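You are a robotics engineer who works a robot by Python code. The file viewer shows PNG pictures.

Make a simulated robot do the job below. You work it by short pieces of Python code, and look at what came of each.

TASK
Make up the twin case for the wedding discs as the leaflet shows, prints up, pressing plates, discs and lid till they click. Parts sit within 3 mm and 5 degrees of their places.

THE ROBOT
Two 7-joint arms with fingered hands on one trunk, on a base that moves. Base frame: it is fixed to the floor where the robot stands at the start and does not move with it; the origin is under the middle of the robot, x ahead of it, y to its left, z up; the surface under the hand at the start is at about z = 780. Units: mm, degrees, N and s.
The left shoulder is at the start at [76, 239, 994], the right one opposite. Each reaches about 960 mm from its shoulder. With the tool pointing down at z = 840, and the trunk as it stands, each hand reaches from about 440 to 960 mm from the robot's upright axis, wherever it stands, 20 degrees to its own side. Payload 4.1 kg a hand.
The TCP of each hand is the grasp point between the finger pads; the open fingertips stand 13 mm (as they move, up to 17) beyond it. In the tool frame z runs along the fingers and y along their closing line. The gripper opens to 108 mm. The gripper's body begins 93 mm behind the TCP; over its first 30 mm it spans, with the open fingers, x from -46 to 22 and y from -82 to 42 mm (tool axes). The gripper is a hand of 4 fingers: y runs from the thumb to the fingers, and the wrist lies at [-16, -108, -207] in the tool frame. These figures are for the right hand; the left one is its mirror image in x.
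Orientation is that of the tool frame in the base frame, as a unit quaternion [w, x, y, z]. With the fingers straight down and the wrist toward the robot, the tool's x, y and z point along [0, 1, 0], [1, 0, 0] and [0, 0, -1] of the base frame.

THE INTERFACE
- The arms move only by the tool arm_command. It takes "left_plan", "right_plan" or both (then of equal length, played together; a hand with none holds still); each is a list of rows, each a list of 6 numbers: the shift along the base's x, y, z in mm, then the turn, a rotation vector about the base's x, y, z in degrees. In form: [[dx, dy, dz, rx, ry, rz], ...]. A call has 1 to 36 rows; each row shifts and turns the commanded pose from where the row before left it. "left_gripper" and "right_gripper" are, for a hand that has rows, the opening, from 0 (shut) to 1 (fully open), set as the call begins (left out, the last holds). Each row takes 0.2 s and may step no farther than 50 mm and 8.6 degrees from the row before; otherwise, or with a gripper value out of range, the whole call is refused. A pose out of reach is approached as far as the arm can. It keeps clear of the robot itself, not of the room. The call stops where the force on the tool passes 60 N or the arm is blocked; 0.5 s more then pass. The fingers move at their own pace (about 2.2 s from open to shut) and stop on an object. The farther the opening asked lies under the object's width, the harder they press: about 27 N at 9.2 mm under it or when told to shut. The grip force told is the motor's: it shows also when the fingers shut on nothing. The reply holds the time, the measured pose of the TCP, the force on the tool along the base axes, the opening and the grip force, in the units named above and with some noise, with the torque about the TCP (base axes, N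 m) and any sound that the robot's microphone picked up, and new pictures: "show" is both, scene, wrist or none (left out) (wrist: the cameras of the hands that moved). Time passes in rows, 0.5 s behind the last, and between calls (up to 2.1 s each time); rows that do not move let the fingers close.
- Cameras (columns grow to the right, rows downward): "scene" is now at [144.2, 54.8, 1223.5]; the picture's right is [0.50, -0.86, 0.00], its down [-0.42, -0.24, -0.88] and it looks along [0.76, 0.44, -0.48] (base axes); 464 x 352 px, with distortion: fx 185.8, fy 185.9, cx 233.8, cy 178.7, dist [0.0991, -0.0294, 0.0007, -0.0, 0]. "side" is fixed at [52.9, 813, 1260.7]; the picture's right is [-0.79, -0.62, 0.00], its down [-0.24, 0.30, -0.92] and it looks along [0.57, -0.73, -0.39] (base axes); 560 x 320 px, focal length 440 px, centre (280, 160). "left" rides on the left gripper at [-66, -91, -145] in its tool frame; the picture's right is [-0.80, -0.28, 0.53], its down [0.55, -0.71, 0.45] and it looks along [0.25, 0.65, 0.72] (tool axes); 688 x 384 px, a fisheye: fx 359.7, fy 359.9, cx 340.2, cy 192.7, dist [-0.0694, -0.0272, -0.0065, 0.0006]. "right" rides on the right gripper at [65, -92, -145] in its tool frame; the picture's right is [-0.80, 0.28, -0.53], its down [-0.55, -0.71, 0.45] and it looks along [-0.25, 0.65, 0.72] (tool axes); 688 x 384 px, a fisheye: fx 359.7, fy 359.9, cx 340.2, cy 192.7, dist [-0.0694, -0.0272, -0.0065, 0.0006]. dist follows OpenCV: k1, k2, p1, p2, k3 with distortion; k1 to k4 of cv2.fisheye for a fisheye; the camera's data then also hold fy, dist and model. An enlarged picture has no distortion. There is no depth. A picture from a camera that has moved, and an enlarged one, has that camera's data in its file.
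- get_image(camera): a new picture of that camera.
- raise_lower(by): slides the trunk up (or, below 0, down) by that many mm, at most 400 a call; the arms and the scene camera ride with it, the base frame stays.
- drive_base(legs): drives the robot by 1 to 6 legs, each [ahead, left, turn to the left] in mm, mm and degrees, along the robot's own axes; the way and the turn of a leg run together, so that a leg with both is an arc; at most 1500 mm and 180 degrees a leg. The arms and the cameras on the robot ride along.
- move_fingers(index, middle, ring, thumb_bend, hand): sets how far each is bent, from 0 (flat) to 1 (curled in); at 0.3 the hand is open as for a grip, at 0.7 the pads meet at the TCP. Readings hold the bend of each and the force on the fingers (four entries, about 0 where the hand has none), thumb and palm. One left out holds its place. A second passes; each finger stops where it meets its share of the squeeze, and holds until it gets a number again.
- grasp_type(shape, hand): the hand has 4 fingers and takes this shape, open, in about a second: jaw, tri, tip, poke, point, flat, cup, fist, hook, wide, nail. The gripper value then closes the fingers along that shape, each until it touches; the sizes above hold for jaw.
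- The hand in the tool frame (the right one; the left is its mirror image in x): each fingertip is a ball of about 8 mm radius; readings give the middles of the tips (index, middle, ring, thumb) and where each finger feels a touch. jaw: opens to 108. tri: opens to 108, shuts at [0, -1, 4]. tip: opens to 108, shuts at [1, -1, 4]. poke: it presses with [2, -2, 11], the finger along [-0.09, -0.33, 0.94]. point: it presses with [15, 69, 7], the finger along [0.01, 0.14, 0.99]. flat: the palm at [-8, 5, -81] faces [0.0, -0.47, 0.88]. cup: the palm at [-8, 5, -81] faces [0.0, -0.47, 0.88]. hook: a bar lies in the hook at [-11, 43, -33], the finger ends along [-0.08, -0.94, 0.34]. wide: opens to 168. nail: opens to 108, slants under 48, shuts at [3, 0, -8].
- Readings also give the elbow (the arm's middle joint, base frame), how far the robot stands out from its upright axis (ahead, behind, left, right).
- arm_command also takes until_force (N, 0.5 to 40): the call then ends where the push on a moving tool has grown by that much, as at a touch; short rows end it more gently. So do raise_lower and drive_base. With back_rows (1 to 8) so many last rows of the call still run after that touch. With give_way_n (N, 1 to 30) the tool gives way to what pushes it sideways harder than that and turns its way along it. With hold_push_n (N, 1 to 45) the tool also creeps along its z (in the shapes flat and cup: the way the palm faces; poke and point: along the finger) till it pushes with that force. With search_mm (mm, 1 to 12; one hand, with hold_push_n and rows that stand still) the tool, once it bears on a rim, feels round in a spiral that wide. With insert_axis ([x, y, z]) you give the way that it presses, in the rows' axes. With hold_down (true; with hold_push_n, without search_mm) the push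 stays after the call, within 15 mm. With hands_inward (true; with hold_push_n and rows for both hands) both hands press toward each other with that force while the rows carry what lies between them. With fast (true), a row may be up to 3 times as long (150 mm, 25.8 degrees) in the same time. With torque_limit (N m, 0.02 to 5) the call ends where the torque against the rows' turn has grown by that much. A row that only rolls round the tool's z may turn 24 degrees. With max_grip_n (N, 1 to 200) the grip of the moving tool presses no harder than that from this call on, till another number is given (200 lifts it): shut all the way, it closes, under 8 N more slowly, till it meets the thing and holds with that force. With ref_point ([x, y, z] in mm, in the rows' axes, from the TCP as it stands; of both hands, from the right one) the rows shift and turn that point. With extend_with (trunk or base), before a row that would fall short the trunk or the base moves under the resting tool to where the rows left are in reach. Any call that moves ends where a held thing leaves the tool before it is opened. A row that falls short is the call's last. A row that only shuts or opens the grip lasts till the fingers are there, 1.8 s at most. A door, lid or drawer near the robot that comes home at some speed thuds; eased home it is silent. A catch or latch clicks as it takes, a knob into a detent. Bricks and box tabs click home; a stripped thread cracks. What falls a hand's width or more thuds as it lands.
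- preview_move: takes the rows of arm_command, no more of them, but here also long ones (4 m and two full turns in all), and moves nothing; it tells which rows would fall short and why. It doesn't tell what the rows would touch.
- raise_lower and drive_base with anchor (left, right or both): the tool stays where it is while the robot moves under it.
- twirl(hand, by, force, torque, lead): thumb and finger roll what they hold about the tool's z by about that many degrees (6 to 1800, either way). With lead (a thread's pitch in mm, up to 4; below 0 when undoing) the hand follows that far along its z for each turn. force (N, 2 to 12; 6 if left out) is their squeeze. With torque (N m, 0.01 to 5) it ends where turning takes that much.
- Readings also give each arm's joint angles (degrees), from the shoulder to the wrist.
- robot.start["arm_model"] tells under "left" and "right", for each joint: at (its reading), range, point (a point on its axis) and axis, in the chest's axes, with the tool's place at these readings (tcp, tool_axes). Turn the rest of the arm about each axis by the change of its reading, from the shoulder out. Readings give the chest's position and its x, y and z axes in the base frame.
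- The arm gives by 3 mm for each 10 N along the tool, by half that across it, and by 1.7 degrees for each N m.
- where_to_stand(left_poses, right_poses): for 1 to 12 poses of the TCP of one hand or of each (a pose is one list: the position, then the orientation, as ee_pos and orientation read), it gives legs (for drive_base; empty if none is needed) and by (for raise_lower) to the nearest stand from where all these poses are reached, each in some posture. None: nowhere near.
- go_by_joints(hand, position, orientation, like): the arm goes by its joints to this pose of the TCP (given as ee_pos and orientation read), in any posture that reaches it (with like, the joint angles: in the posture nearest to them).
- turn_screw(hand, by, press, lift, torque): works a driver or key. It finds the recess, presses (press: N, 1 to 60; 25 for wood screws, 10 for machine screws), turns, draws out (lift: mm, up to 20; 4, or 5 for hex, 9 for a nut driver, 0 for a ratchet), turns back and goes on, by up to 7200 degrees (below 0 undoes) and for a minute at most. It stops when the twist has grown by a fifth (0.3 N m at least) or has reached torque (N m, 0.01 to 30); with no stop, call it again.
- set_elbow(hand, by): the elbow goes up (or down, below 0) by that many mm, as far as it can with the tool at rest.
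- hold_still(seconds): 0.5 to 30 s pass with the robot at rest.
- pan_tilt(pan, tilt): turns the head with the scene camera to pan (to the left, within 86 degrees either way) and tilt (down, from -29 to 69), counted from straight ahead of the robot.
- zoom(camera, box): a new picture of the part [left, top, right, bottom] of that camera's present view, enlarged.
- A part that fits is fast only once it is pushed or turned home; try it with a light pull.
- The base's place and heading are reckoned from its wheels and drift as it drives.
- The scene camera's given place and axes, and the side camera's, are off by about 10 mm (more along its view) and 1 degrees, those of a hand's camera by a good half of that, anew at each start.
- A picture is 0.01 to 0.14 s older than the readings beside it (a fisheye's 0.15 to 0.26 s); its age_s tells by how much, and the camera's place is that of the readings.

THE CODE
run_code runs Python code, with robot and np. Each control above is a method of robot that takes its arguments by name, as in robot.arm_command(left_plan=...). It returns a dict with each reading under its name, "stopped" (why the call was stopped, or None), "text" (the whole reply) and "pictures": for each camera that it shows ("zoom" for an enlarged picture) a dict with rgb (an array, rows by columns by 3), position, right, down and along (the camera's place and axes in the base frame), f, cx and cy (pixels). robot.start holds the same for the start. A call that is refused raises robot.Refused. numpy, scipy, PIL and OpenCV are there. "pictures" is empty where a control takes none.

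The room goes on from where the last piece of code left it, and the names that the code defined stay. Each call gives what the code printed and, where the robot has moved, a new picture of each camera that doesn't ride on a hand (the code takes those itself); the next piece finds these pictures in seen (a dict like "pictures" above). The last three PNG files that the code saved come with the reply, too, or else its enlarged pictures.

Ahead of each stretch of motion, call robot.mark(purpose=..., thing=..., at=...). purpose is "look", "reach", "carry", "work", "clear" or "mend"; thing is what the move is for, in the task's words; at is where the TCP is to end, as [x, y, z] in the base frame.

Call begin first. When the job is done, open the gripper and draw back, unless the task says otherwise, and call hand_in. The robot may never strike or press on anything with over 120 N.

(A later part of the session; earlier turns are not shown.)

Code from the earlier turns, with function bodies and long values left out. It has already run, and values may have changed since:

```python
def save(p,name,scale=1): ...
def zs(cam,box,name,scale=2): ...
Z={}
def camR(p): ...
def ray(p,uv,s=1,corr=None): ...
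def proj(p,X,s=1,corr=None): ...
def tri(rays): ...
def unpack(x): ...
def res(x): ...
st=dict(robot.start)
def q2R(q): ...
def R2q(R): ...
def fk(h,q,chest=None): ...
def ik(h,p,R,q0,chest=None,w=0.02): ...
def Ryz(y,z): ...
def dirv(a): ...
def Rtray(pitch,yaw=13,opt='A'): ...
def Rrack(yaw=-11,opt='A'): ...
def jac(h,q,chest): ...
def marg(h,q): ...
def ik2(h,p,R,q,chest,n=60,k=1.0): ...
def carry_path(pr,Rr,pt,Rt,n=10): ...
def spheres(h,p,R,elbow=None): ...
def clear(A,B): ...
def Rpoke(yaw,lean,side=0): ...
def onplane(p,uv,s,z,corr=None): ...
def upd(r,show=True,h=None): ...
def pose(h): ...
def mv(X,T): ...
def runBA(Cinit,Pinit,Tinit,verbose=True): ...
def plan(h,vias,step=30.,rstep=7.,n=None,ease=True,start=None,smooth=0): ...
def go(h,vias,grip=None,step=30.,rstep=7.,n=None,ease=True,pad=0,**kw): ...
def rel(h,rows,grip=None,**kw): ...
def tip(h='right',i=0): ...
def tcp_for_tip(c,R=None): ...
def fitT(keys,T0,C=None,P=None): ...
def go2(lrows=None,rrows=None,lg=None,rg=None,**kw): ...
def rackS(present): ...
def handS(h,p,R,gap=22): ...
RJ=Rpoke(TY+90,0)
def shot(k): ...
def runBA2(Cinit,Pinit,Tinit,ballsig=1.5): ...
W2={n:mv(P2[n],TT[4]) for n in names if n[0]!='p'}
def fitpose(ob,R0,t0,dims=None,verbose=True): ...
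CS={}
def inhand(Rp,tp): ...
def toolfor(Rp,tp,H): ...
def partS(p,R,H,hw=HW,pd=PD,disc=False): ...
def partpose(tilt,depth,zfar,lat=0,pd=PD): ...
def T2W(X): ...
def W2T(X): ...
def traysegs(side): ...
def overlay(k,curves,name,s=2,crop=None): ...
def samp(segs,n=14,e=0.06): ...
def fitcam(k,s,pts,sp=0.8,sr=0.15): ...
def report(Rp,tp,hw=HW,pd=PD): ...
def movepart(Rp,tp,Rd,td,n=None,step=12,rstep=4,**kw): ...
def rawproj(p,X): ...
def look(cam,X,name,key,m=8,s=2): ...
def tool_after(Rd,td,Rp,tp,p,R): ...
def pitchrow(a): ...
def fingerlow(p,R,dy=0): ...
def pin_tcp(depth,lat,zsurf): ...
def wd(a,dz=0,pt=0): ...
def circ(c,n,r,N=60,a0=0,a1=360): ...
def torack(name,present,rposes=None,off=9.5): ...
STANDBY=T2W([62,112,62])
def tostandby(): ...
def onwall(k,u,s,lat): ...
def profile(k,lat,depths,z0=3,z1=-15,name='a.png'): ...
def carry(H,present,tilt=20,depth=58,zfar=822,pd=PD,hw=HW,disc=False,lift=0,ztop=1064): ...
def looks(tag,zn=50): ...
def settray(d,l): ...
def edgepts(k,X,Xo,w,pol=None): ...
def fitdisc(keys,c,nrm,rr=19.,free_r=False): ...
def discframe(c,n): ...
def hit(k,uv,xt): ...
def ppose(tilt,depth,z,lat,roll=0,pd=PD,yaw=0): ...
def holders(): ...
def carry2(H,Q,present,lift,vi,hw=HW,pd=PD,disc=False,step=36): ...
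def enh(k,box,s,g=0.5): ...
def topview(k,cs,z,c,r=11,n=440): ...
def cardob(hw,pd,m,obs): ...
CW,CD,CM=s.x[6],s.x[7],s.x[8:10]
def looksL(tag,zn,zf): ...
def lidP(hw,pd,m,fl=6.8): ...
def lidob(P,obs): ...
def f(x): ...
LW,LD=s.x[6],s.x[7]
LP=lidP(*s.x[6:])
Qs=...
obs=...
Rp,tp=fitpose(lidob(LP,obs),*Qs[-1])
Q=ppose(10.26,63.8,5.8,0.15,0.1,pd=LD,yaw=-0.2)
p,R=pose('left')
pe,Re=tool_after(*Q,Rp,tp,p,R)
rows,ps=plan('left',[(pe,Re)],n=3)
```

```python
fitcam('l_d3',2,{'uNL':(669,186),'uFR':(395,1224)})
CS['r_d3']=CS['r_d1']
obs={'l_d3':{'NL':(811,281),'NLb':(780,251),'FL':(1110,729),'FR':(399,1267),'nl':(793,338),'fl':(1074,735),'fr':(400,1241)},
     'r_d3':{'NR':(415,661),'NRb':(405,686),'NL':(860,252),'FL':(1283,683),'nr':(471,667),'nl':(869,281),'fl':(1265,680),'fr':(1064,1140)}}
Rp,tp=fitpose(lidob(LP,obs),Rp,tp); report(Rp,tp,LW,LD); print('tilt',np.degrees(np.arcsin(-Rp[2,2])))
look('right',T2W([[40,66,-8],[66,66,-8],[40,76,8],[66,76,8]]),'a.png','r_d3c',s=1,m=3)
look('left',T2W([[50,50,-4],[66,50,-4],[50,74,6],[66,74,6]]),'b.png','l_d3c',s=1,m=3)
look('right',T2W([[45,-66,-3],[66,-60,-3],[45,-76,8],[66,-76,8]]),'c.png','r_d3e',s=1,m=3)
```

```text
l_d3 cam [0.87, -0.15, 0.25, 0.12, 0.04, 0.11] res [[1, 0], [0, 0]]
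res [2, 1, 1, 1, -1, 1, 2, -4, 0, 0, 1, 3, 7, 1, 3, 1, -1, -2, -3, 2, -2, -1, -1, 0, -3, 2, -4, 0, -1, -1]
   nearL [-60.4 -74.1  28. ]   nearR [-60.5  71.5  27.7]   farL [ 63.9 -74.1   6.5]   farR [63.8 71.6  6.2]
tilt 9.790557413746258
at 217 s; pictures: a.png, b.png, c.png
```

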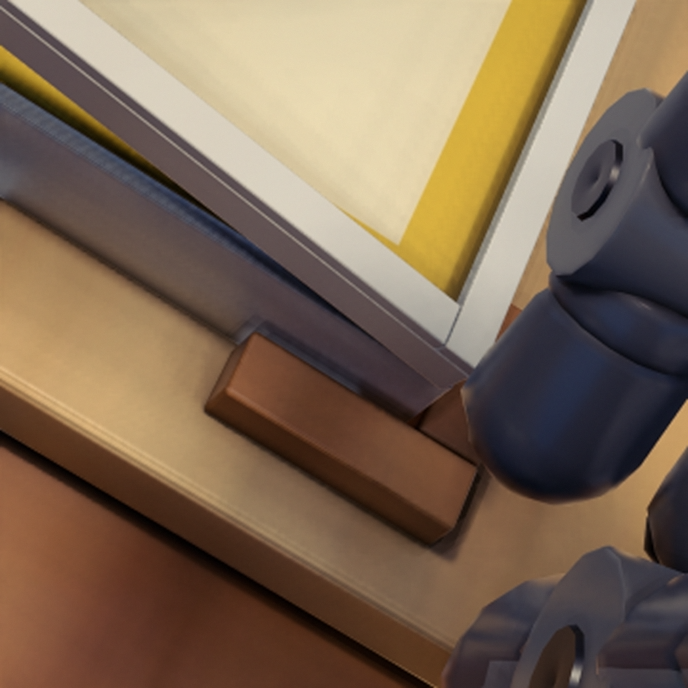

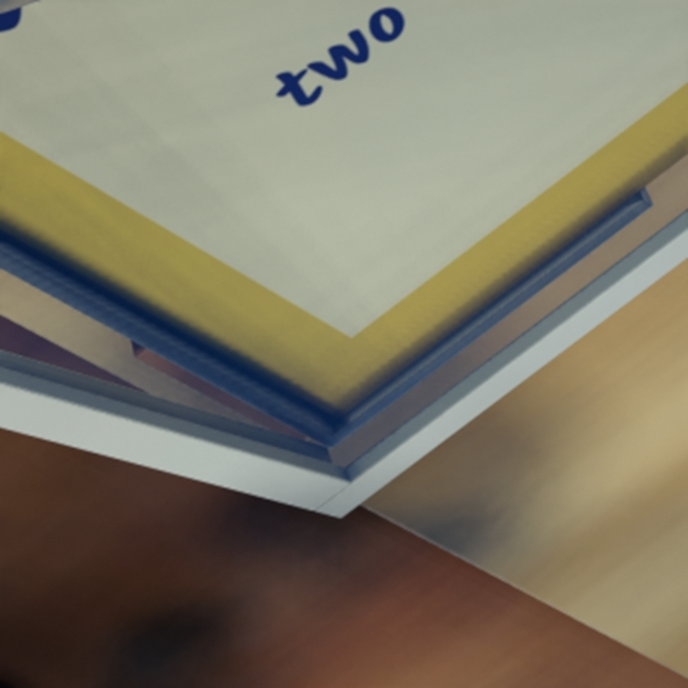

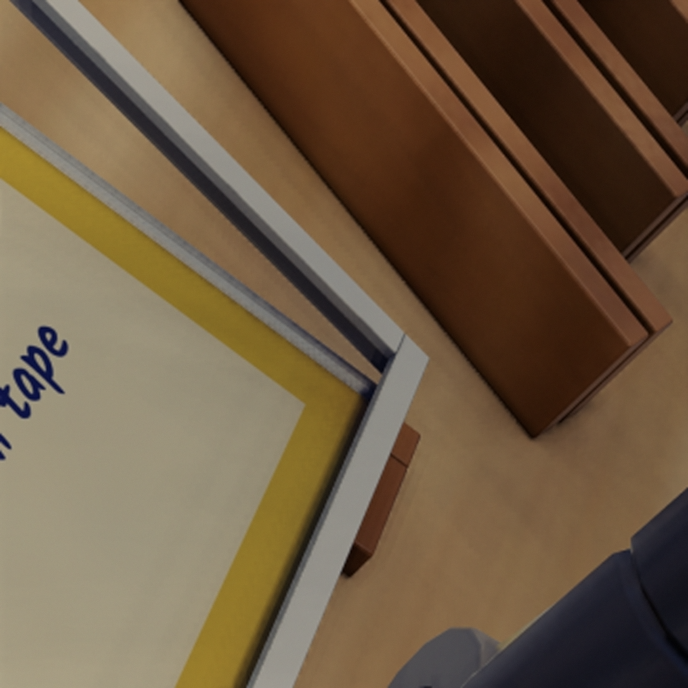

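```python
Qs=[ppose(10.2,63.9,5.5,-0.9,0.8,pd=LD),ppose(10.3,63.9,5.3,0.0,0.8,pd=LD),ppose(12.3,63.9,0.6,-0.15,0,pd=LD)]
p,R=pose('left'); vias=[tool_after(*Q,Rp,tp,p,R) for Q in Qs]
rows,ps=plan('left',vias,step=1.0,rstep=1.0,n=6); print(np.round(rows,2))
robot.mark(purpose='mend',thing='lid',at=vias[-1][0].tolist())
r=rel('left',rows+[[0]*6],until_force=4)
```

```text
[[ 0.1 -0.  -0.1 -0.4  0.1  0. ]
 [ 0.2 -0.1 -0.1 -0.6  0.1  0. ]
 [ 0.3 -0.8  0.  -0.   0.2 -0. ]
 [ 0.3  0.  -0.1  0.1  0.9 -0. ]
 [ 0.3  0.  -0.2  0.1  0.7 -0. ]
 [ 0.2  0.  -0.1  0.   0.4 -0. ]]
t 219.0 stopped: None
  left [495.1, 103.4, 832.2] F [-0.5, -0.3, -0.8] gap 0.0 grip 18.2 ff [10.3, 2.6, 1.3, 0.1, 14.1, 0.1] q [119, 34, -106, 125, -102, 78, 126]
  > left joints allow a turn about the tool's z of: [100.0, -60.0]
at 219 s; pictures: scene, side
```

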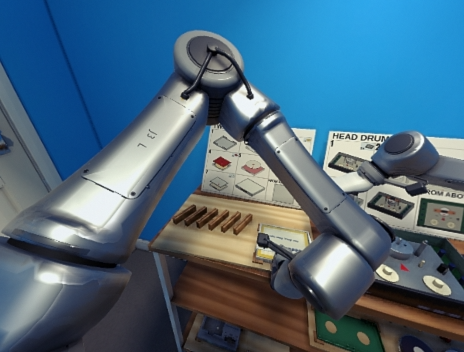

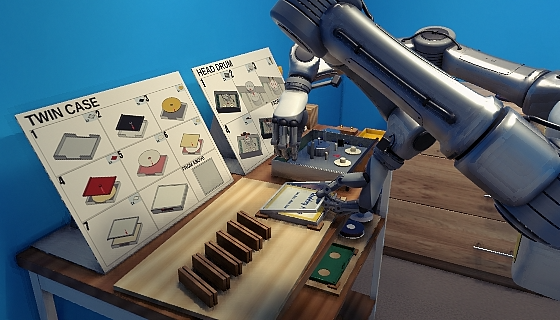

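```python
looksL('d4',33,3)
zs('side',[250,185,300,225],'c.png',2)
```

```text
at 219 s; pictures: a.png, b.png, c.png
```

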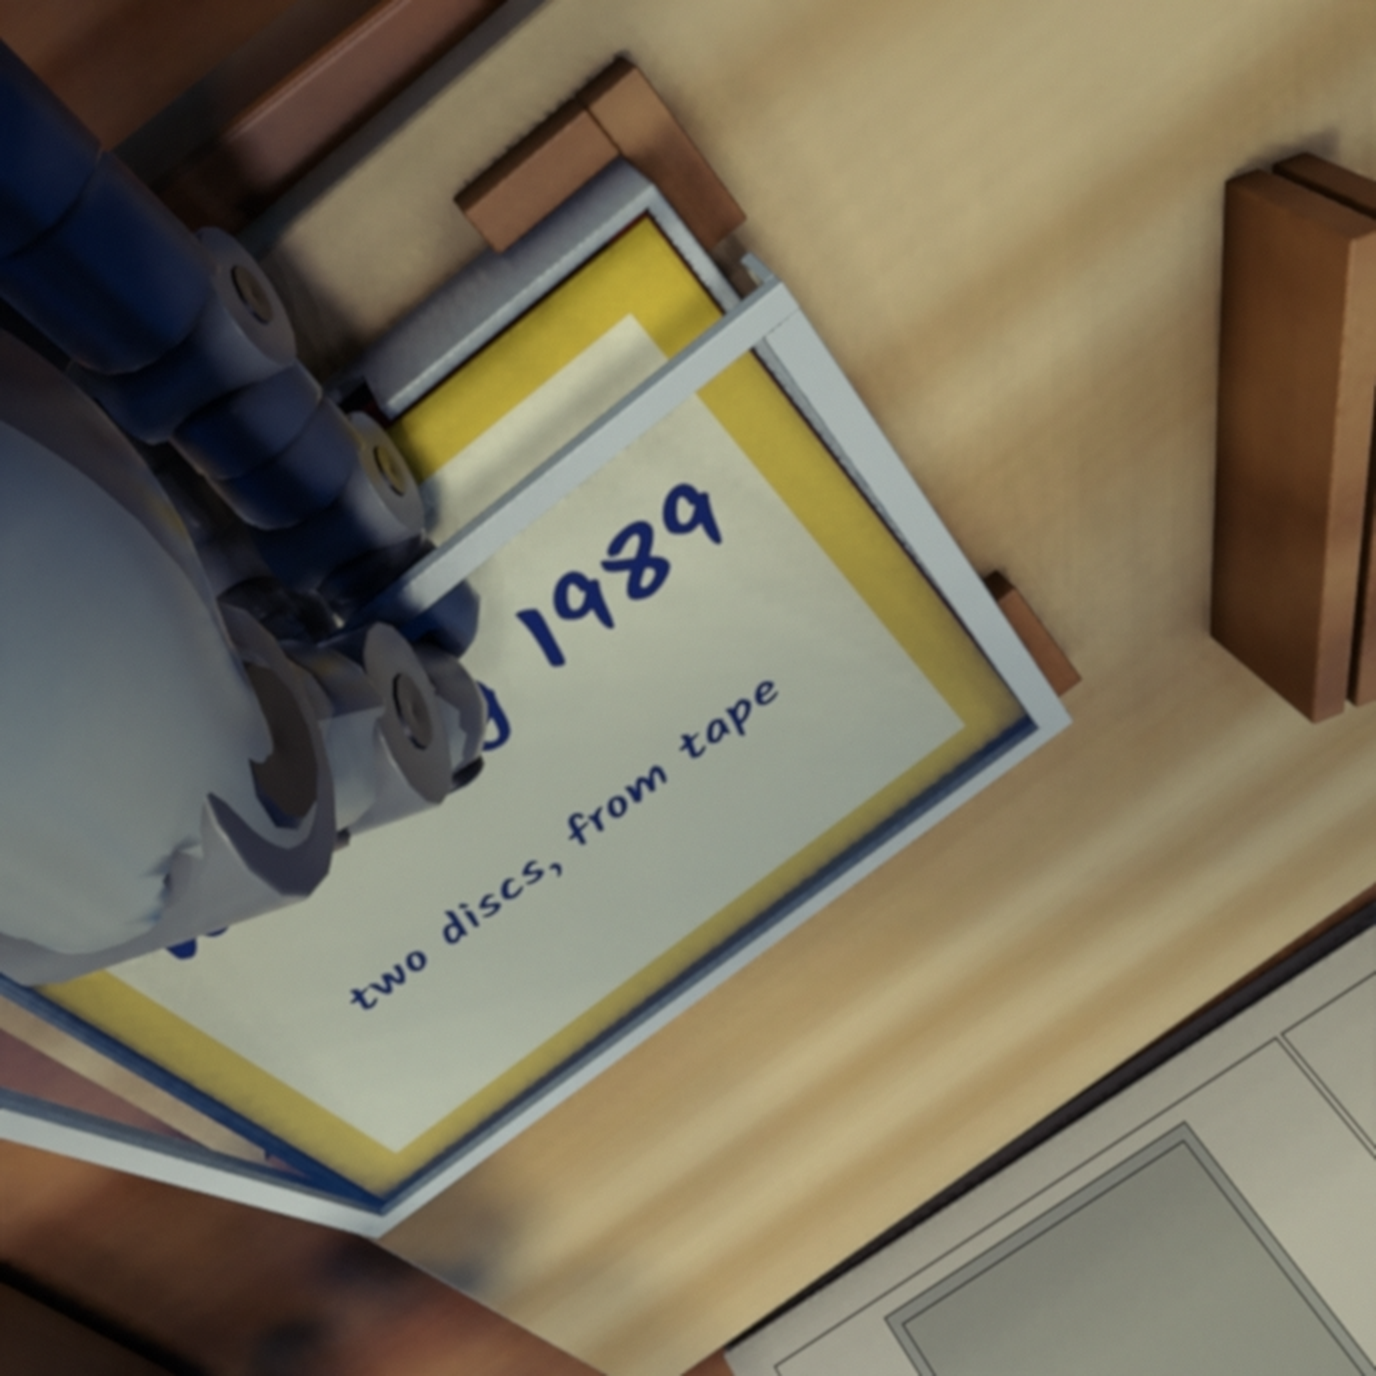

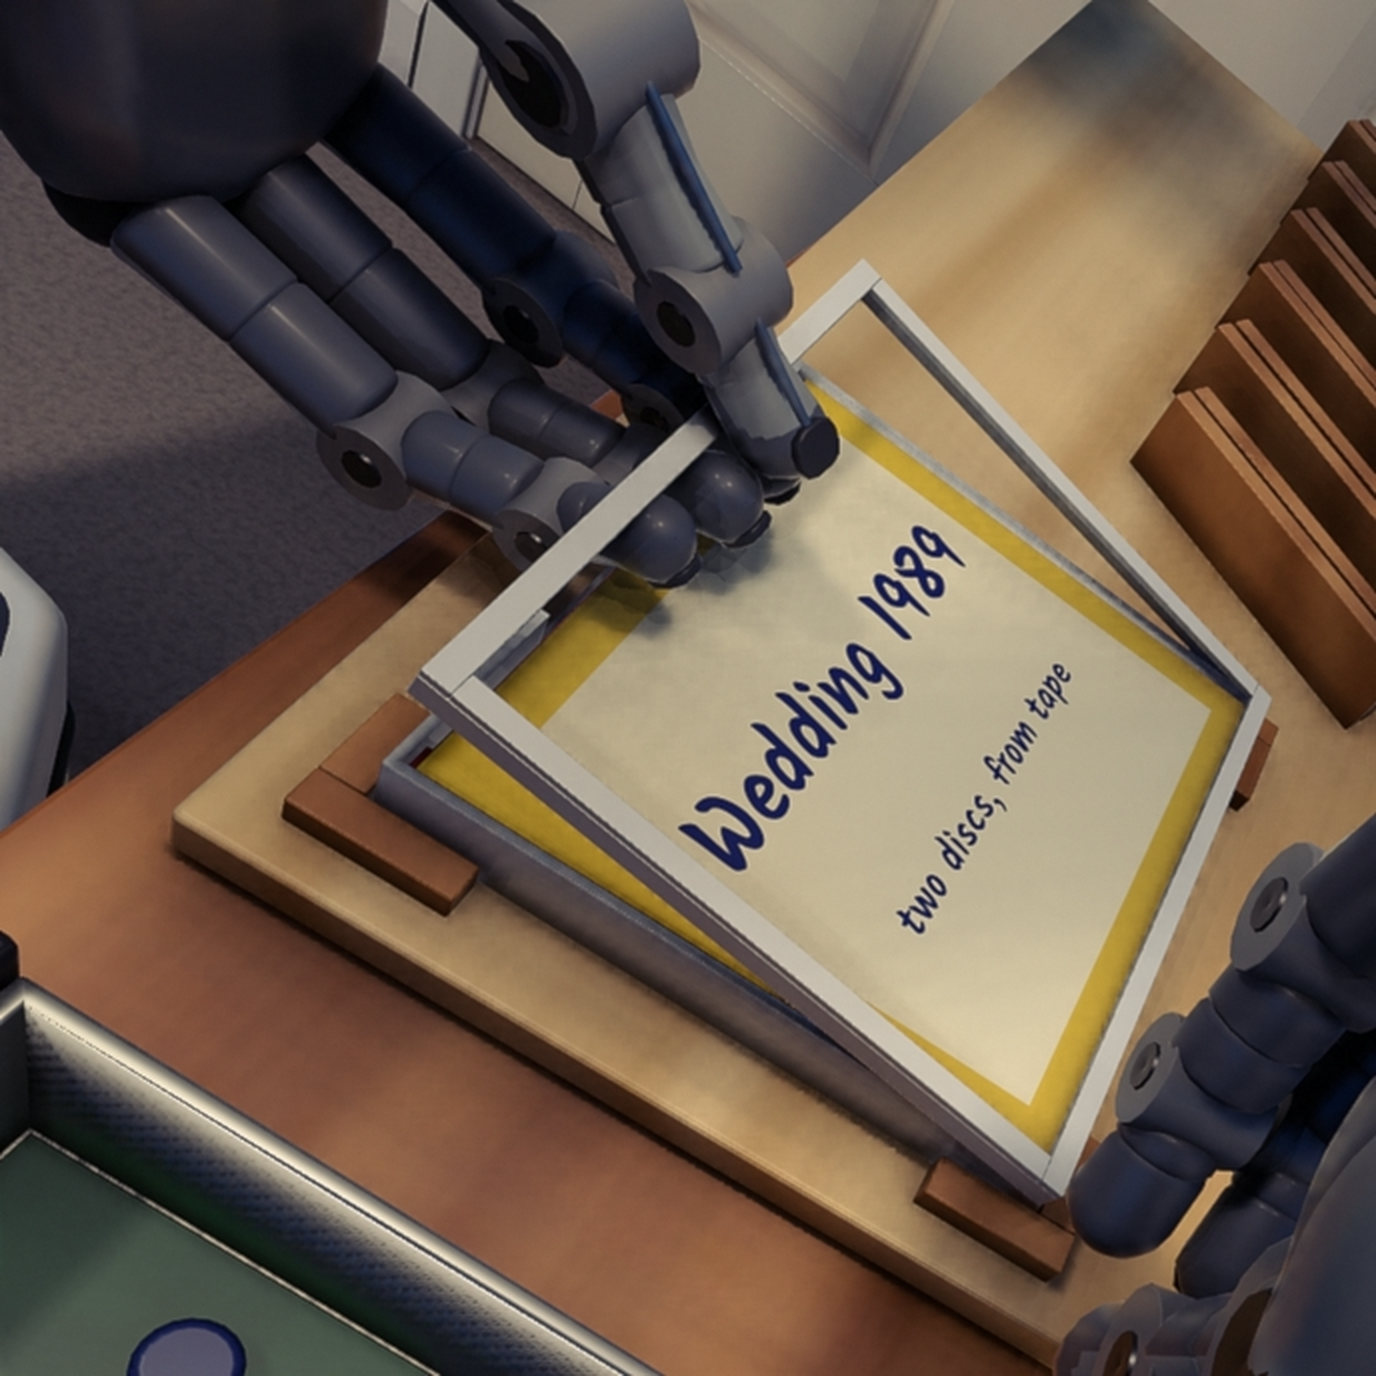

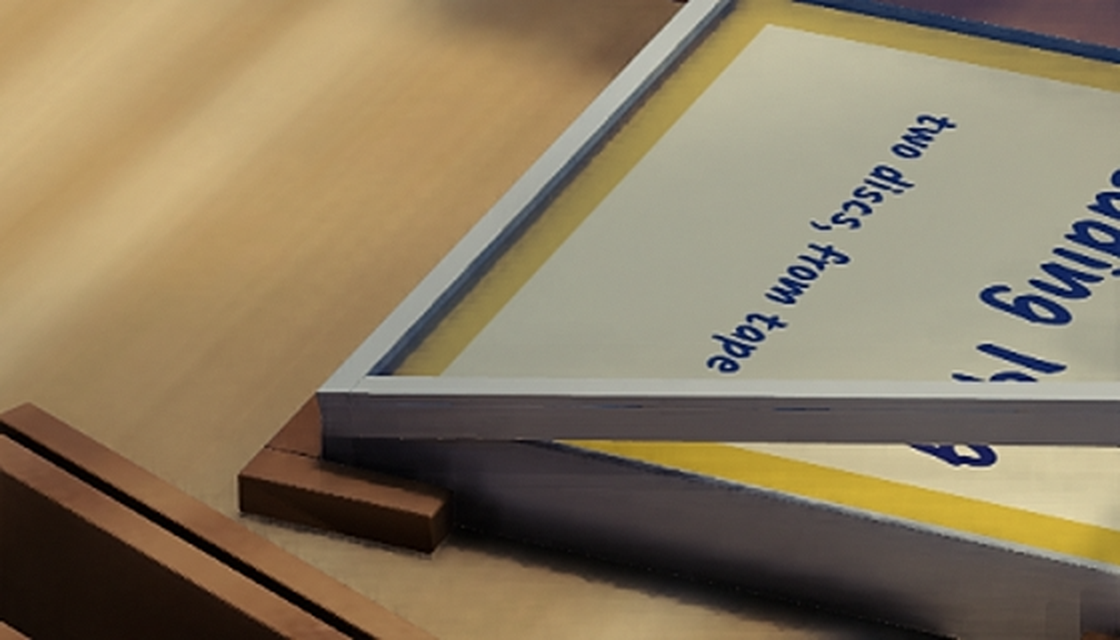

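```python
fitcam('l_d4',2,{'uNL':(652,184)})
CS['l_d4']=CS['l_d3']*0.5+CS['l_d4']*0.5
CS['r_d4']=CS['r_d1']
obs={'l_d4':{'NL':(783,283),'NLb':(751,253),'FL':(1073,719),'FR':(379,1239),'nl':(764,337),'fl':(1037,725),'fr':(382,1213)},
     'r_d4':{'NR':(421,668),'NRb':(410,692),'NL':(864,259),'FL':(1272,699),'nr':(475,674),'nl':(873,288),'fl':(1254,697),'fr':(1050,1156),'FR':(1063,1195)}}
Rp,tp=fitpose(lidob(LP,obs),Rp,tp); report(Rp,tp,LW,LD); print('tilt',np.degrees(np.arcsin(-Rp[2,2])))
print(proj(Z['r_d4'],W2['uNR'][None],2,CS['r_d4']),proj(Z['l_d4'],W2['uNL'][None],2,CS['l_d4']))
```

```text
l_d4 cam [1.49, -0.24, -0.16, 0.03, 0.1, 0.0] res [[0, 0]]
res [1, 0, 2, 0, 1, -1, 4, 0, 1, 1, 3, 0, 7, 5, 1, 2, -4, -2, -7, 1, -8, 1, -2, 1, -7, 2, -10, 0, -2, 0, -4, 1]
   nearL [-59.6 -72.8  27.7]   nearR [-59.1  72.8  28.5]   farL [ 63.5 -73.1   0.2]   farR [64.  72.5  0.9]
tilt 12.608437759613373
[[379.6 761.2]] [[655.9 184.2]]
at 219 s; pictures: none, as the robot has not moved
```

```python
pp=pin_tcp(37,-6,7.2)+[0,0,5.0]
robot.mark(purpose='reach',thing='lid',at=pp.tolist())
rr_,_=plan('right',[(pp+0.3*(STANDBY-pp)+[0,0,14],RJ),(pp,RJ)],step=22)
rel('right',rr_,grip=0.05)
print(W2T(tip()))
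robot.mark(purpose='work',thing='lid',at=(pp-[0,0,3]).tolist())
r=rel('right',[[0,0,-1.2]]*2+[[0,0,0]]*4,hold_push_n=3,hold_down=True); print(W2T(tip()))
if st['right_ft_force'][2]>1.8:
    p,R=pose('left')
    rows=[wd(0)]*2+[wd(2,0,1),wd(3,-1,1.5),wd(3,-1.5,1.5),wd(3,-1.5,1),wd(3,-1),wd(4),wd(8),wd(12,3)]
    robot.mark(purpose='clear',thing='lid',at=(p+np.sum(rows,0)[:3]).tolist())
    r=rel('left',rows,grip=0.07); print(st['right_ee_pos'],st['right_ft_force'],st['right_finger forces'])
```

```text
t 220.9 stopped: None
  right [593.6, 118.8, 829.8] F [-0.6, -0.1, -0.1] gap 5.2 grip 0.1 ff [0.0, 0.0, 0.1, 0.0, 0.0, 0.0] q [98, 30, -96, 71, -38, 54, 115]
  > right joints allow a turn about the tool's z of: [70.0, -70.0]
[38.3 -8.1 20.6]
t 222.6 stopped: None
  right [595.4, 118.6, 827.4] F [0.0, -0.2, 3.9] gap 4.4 grip 0.1 ff [3.9, 0.0, 0.1, 0.0, 0.1, 0.1] q [98, 30, -96, 70, -38, 54, 114]
  > right joints allow a turn about the tool's z of: [70.0, -70.0]
[39.4 -7.4 18.3]
t 226.4 stopped: None
  left [458.9, 92.5, 828.6] F [-0.5, 0.5, -0.6] gap 7.4 grip 0.1 ff [0.0, 0.0, 0.0, 0.0, 0.1, 0.0] q [119, 33, -103, 127, -97, 78, 128]
  > left joints allow a turn about the tool's z of: [90.0, -50.0]
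[595.2, 118.0, 822.0] [-0.2, -0.6, 3.0] [0.0, 0.1, 0.0, 0.0, 3.0, 0.1]
at 226 s; pictures: scene, side
```

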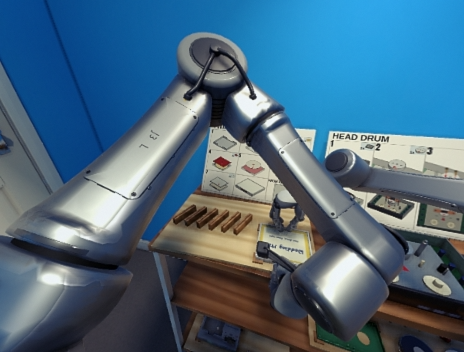

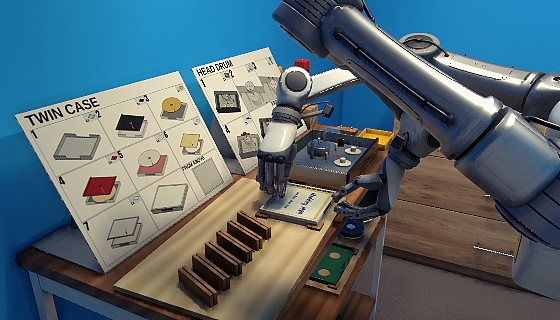

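```python
look('left',T2W([[-72,-80,-9],[72,-80,-9],[-72,80,0],[72,80,0]]),'a.png','l_d5')
look('right',T2W([[-68,76,-4],[50,76,-4],[-68,-76,0],[50,-76,0]]),'b.png','r_d5')
zs('side',[250,180,340,240],'c.png',2)
```

```text
at 226 s; pictures: a.png, b.png, c.png
```

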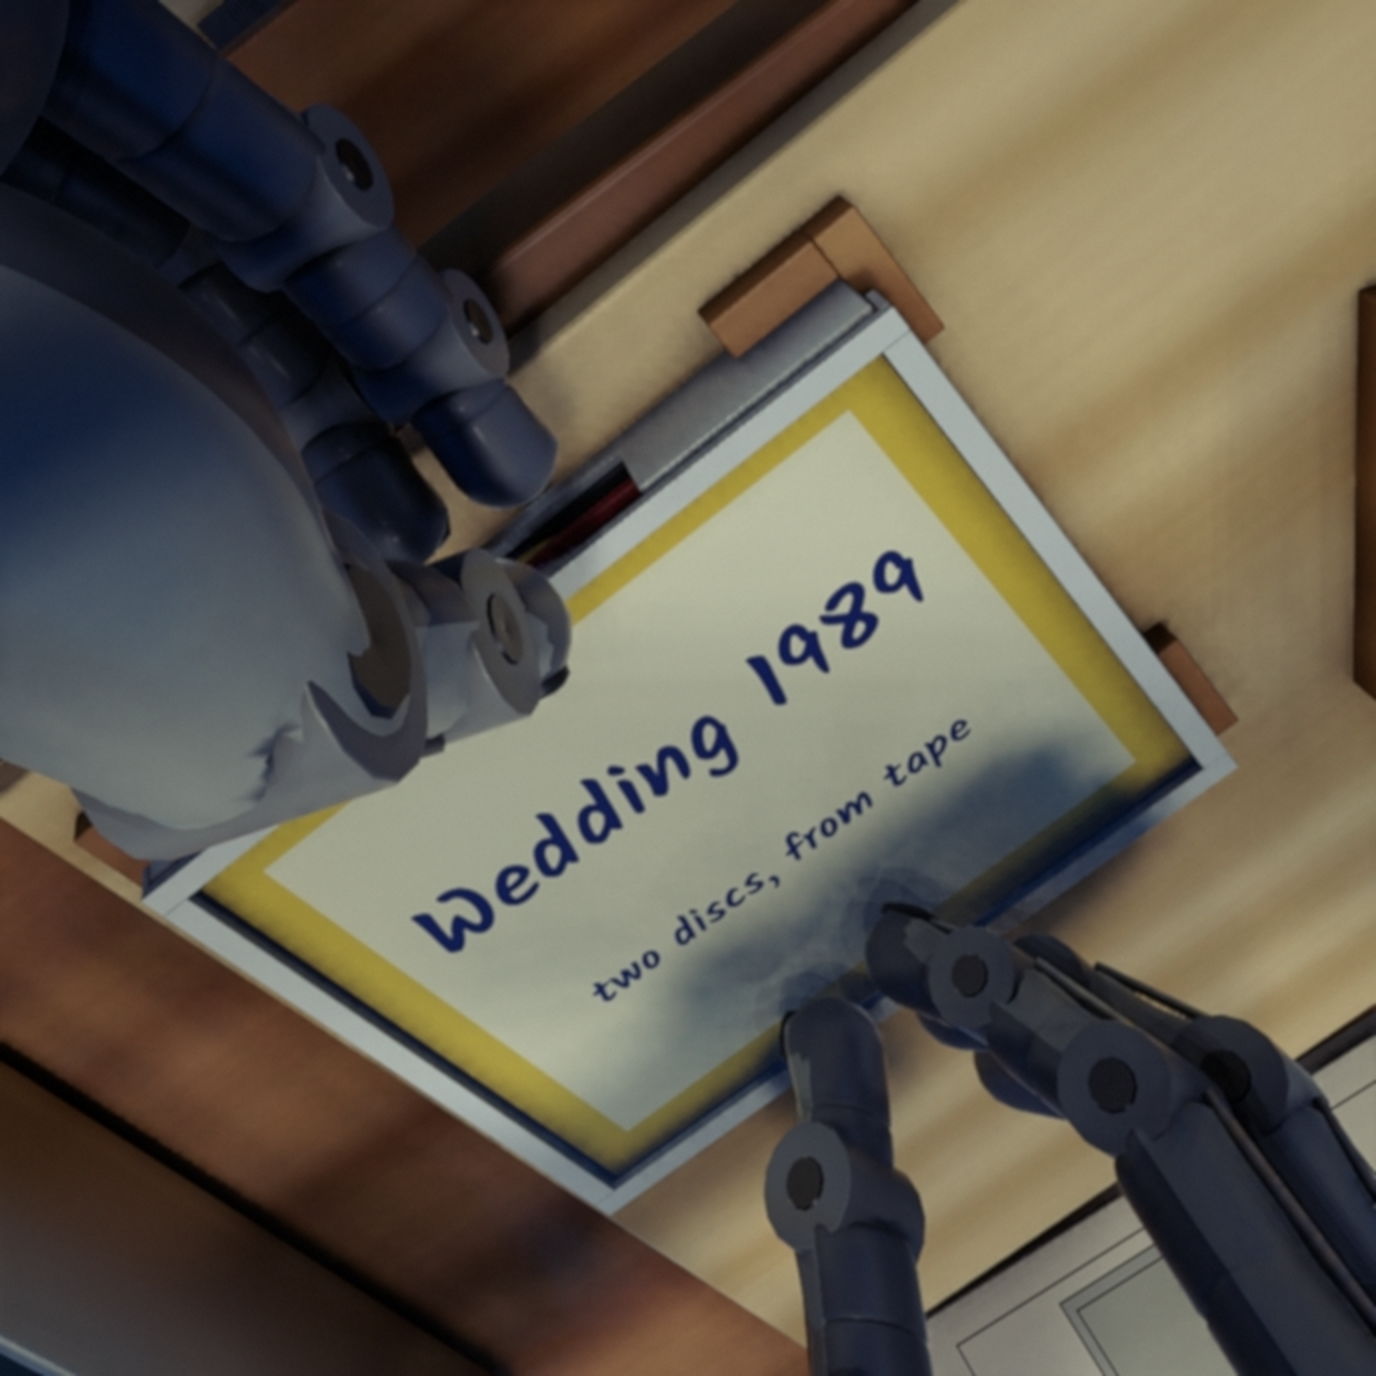

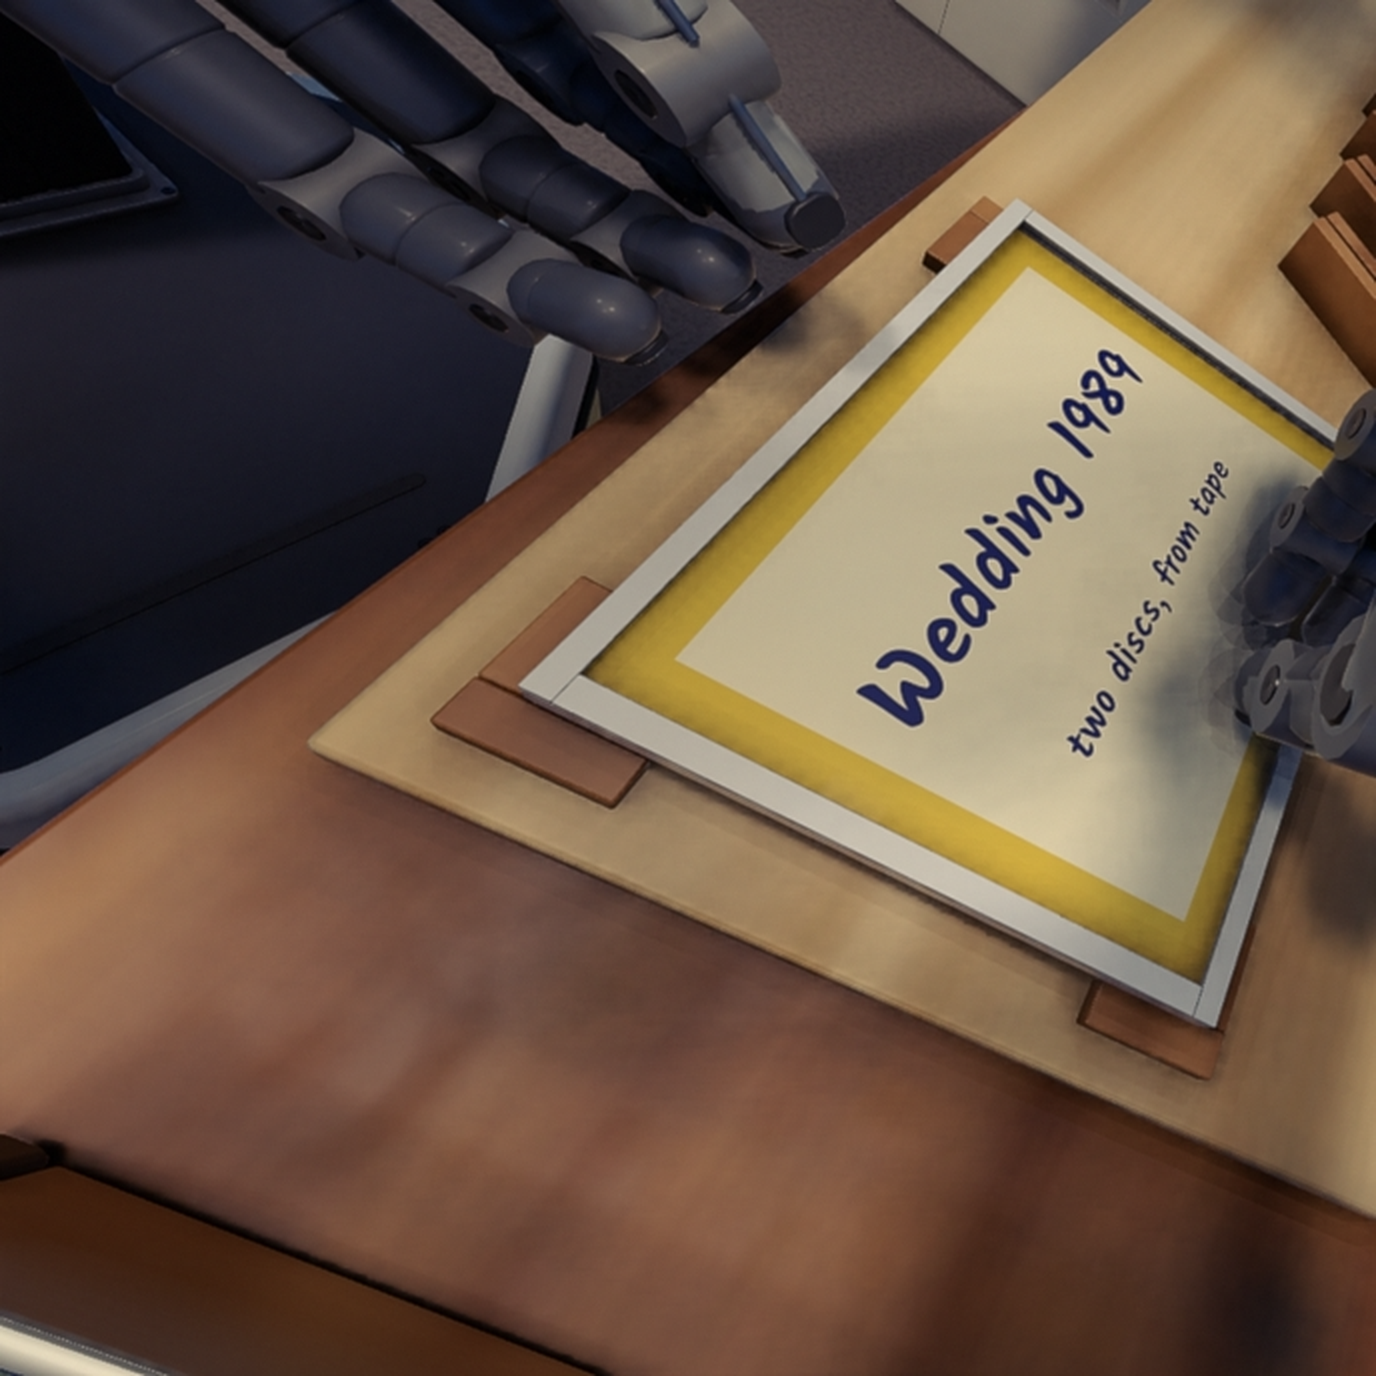

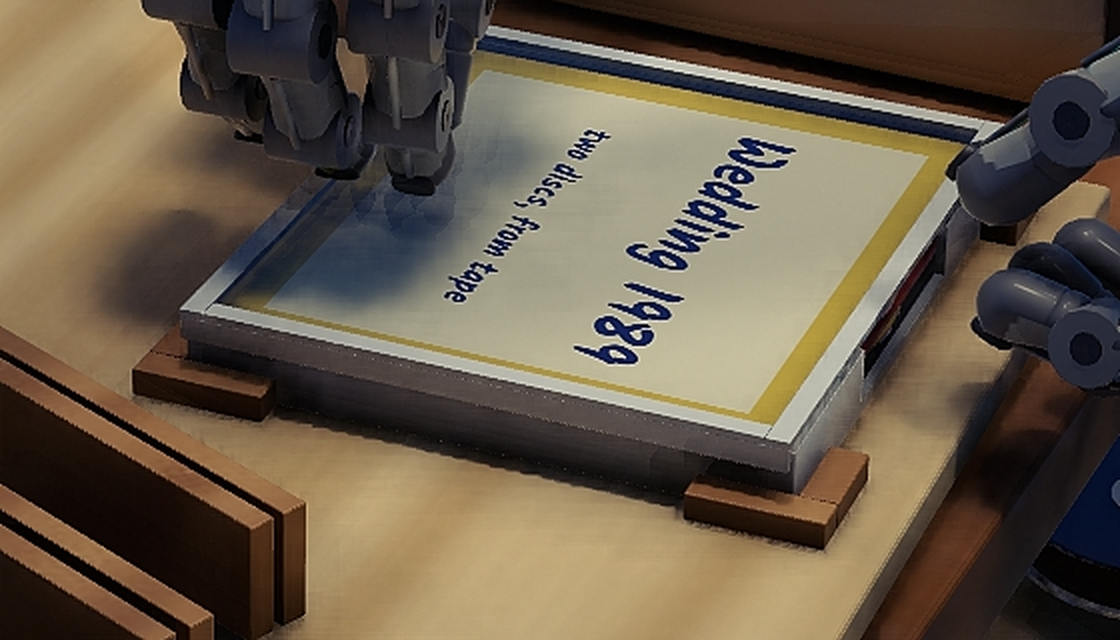

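```python
fitcam('l_c3',2,{'uNL':(868,303),'uFL':(1208,755),'uFR':(602,1163)})
fitcam('r_c3',2,{'uNR':(460,675),'uFR':(1196,1048),'uNL':(975,178)})
fitcam('r_c4',2,{'uNR':(338,704),'uFR':(1069,1160),'uNL':(790,270),'uFL':(1288,643)})
oc={'l_c3':{'nl':(851,405),'fl':(1127,757),'fr':(613,1102)},'r_c3':{'nr':(609,655),'nl':(997,239),'fr':(1163,949)},'r_c4':{'nr':(467,708),'nl':(817,340),'fl':(1231,647),'fr':(1032,1071)}}
Rc,tc=fitpose(cardob(CW,CD,CM,oc),*ppose(0,61.4,-0.7,-0.4,pd=CD)); report(Rc,tc,CW,CD)
for n,X in {'unl':(-CW+CM[0],0,CM[1]),'unr':(CW-CM[0],0,CM[1]),'ufl':(-CW+CM[0],0,CD-CM[1]),'ufr':(CW-CM[0],0,CD-CM[1])}.items(): W2[n]=Rc@X+tc
fitcam('l_d5',2,{'unl':(849,408),'ufl':(1137,761),'ufr':(627,1131),'unr':(264,871)})
fitcam('r_d5',2,{'unr':(676,659),'unl':(1030,267),'ufr':(1184,922)})
obs={'l_d5':{'NL':(893,308),'FL':(1238,767),'FR':(610,1215),'NR':(141,903),'nl':(883,353),'fl':(1204,768)},
     'r_d5':{'NR':(519,686),'NL':(1019,199),'FR':(1217,1027),'nr':(581,674),'fr':(1202,987)}}
Rp,tp=fitpose(lidob(LP,obs),*ppose(0,63.6,3,-0.4,pd=LD)); report(Rp,tp,LW,LD)
```

```text
l_c3 cam [2.71, -0.82, -0.07, 0.09, 0.0, 0.0] res [[1, 0], [-1, -1], [0, 0]]
r_c3 cam [-0.29, 1.28, -0.72, -0.01, -0.05, -0.02] res [[0, 1], [0, 0], [0, -1]]
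r_c4 cam [0.36, 0.82, -0.83, -0.05, -0.02, 0.01] res [[1, -1], [0, 2], [-3, -1], [0, 0]]
res [-5, 1, -2, 4, 1, -1, 4, -3, 0, 0, 0, -2, -1, 0, -1, 0, 1, 1, 0, 0]
   nearL [-58.6 -68.3  -0.6]   nearR [-59.2  66.8  -1.9]   farL [ 61.6 -67.7  -0.2]   farR [61.  67.4 -1.4]
l_d5 cam [0.45, -0.39, 0.6, 0.09, 0.39, 0.2] res [[0, 0], [0, 2], [2, 0], [-1, -3]]
r_d5 cam [-1.25, 0.13, -0.83, -0.07, -0.15, -0.01] res [[0, -1], [-1, 1], [0, 1]]
res [3, -2, 1, -2, 0, 1, -1, 0, 2, -3, 1, -1, 0, 2, 0, -1, -3, 3, 0, 2, 0, 2]
   nearL [-62.  -73.4   3.5]   nearR [-62.9  72.2   2.5]   farL [ 64.1 -72.6   3.3]   farR [63.3 73.   2.3]
at 226 s; pictures: none, as the robot has not moved
```

```python
pr,_=pose('right'); pc=T2W([0.5,-0.4,2.9+20])
rrows,rposes=plan('right',[(pr+[0,0,9],RJ),(0.5*(pr+pc)+[0,0,9],RJ),(pc,RJ)],step=10)
pl,Rl=pose('left'); print(min(clear(spheres('left',pl,Rl,np.array(st['left_elbow'])),spheres('right',a,b,np.array(st['right_elbow']))) for a,b in rposes))
robot.mark(purpose='reach',thing='lid',at=pc.tolist())
rel('right',rrows,grip=0.2)
print([W2T(tip('right',i)).round(1).tolist() for i in range(4)])
robot.mark(purpose='work',thing='lid',at=T2W([0.5,0,14]).tolist())
r=rel('right',[[0,0,-2.5]]*2+[[0,0,-1.5]]*14,until_force=30)
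print([W2T(tip('right',i)).round(1).tolist() for i in range(4)])
```

```text
73.00672079430908
t 228.2 stopped: None
  right [548.5, 107.2, 827.4] F [-0.3, -0.4, -1.0] gap 20.1 grip 0.0 ff [0.0, 0.0, 0.0, 0.0, 0.1, 0.1] q [99, 34, -96, 82, -41, 48, 120]
  > right joints allow a turn about the tool's z of: [60.0, -220.0]
  > heard: snap
[[-8.9, -17.4, 16.4], [9.4, -18.5, 17.9], [26.6, -18.9, 21.4], [0.6, 21.1, 18.9]]
t 231.4 stopped: stopped in row 14 (right hand): the force on the tool changed by as much as was asked; the commanded pose now lies on the row's line, as far along as the tool got
  right [550.8, 110.3, 823.1] F [1.4, 1.2, 3.3] gap 20.8 grip 0.0 ff [3.1, 0.0, 0.0, 0.0, 0.4, 0.1] q [98, 34, -96, 82, -41, 48, 120]
  > right joints allow a turn about the tool's z of: [60.0, -220.0]
  > stopped in row 14 (right hand): the force on the tool changed by as much as was asked; the commanded pose now lies on the row's line, as far along as the tool got
[[-5.8, -19.8, 12.2], [12.5, -20.9, 13.6], [29.6, -21.3, 17.1], [3.1, 16.1, 14.5]]
at 231 s; pictures: scene, side
```

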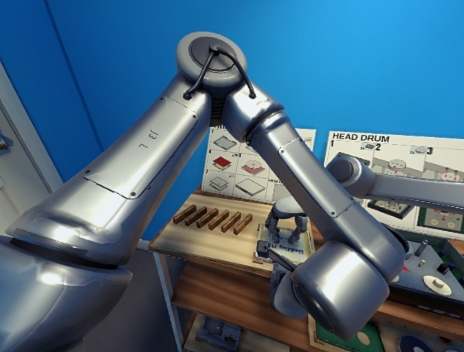

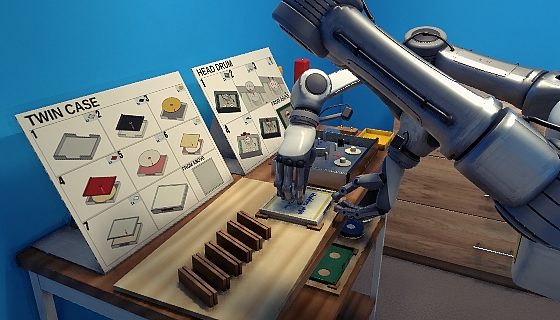

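```python
look('left',T2W([[-72,-80,-9],[72,-80,-9],[-72,80,0],[72,80,0]]),'a.png','l_d6')
look('right',T2W([[-68,76,-4],[68,76,-4],[-68,-76,0],[50,-76,0]]),'b.png','r_d6')
zs('side',[250,180,340,240],'c.png',2)
```

```text
at 231 s; pictures: a.png, b.png, c.png
```

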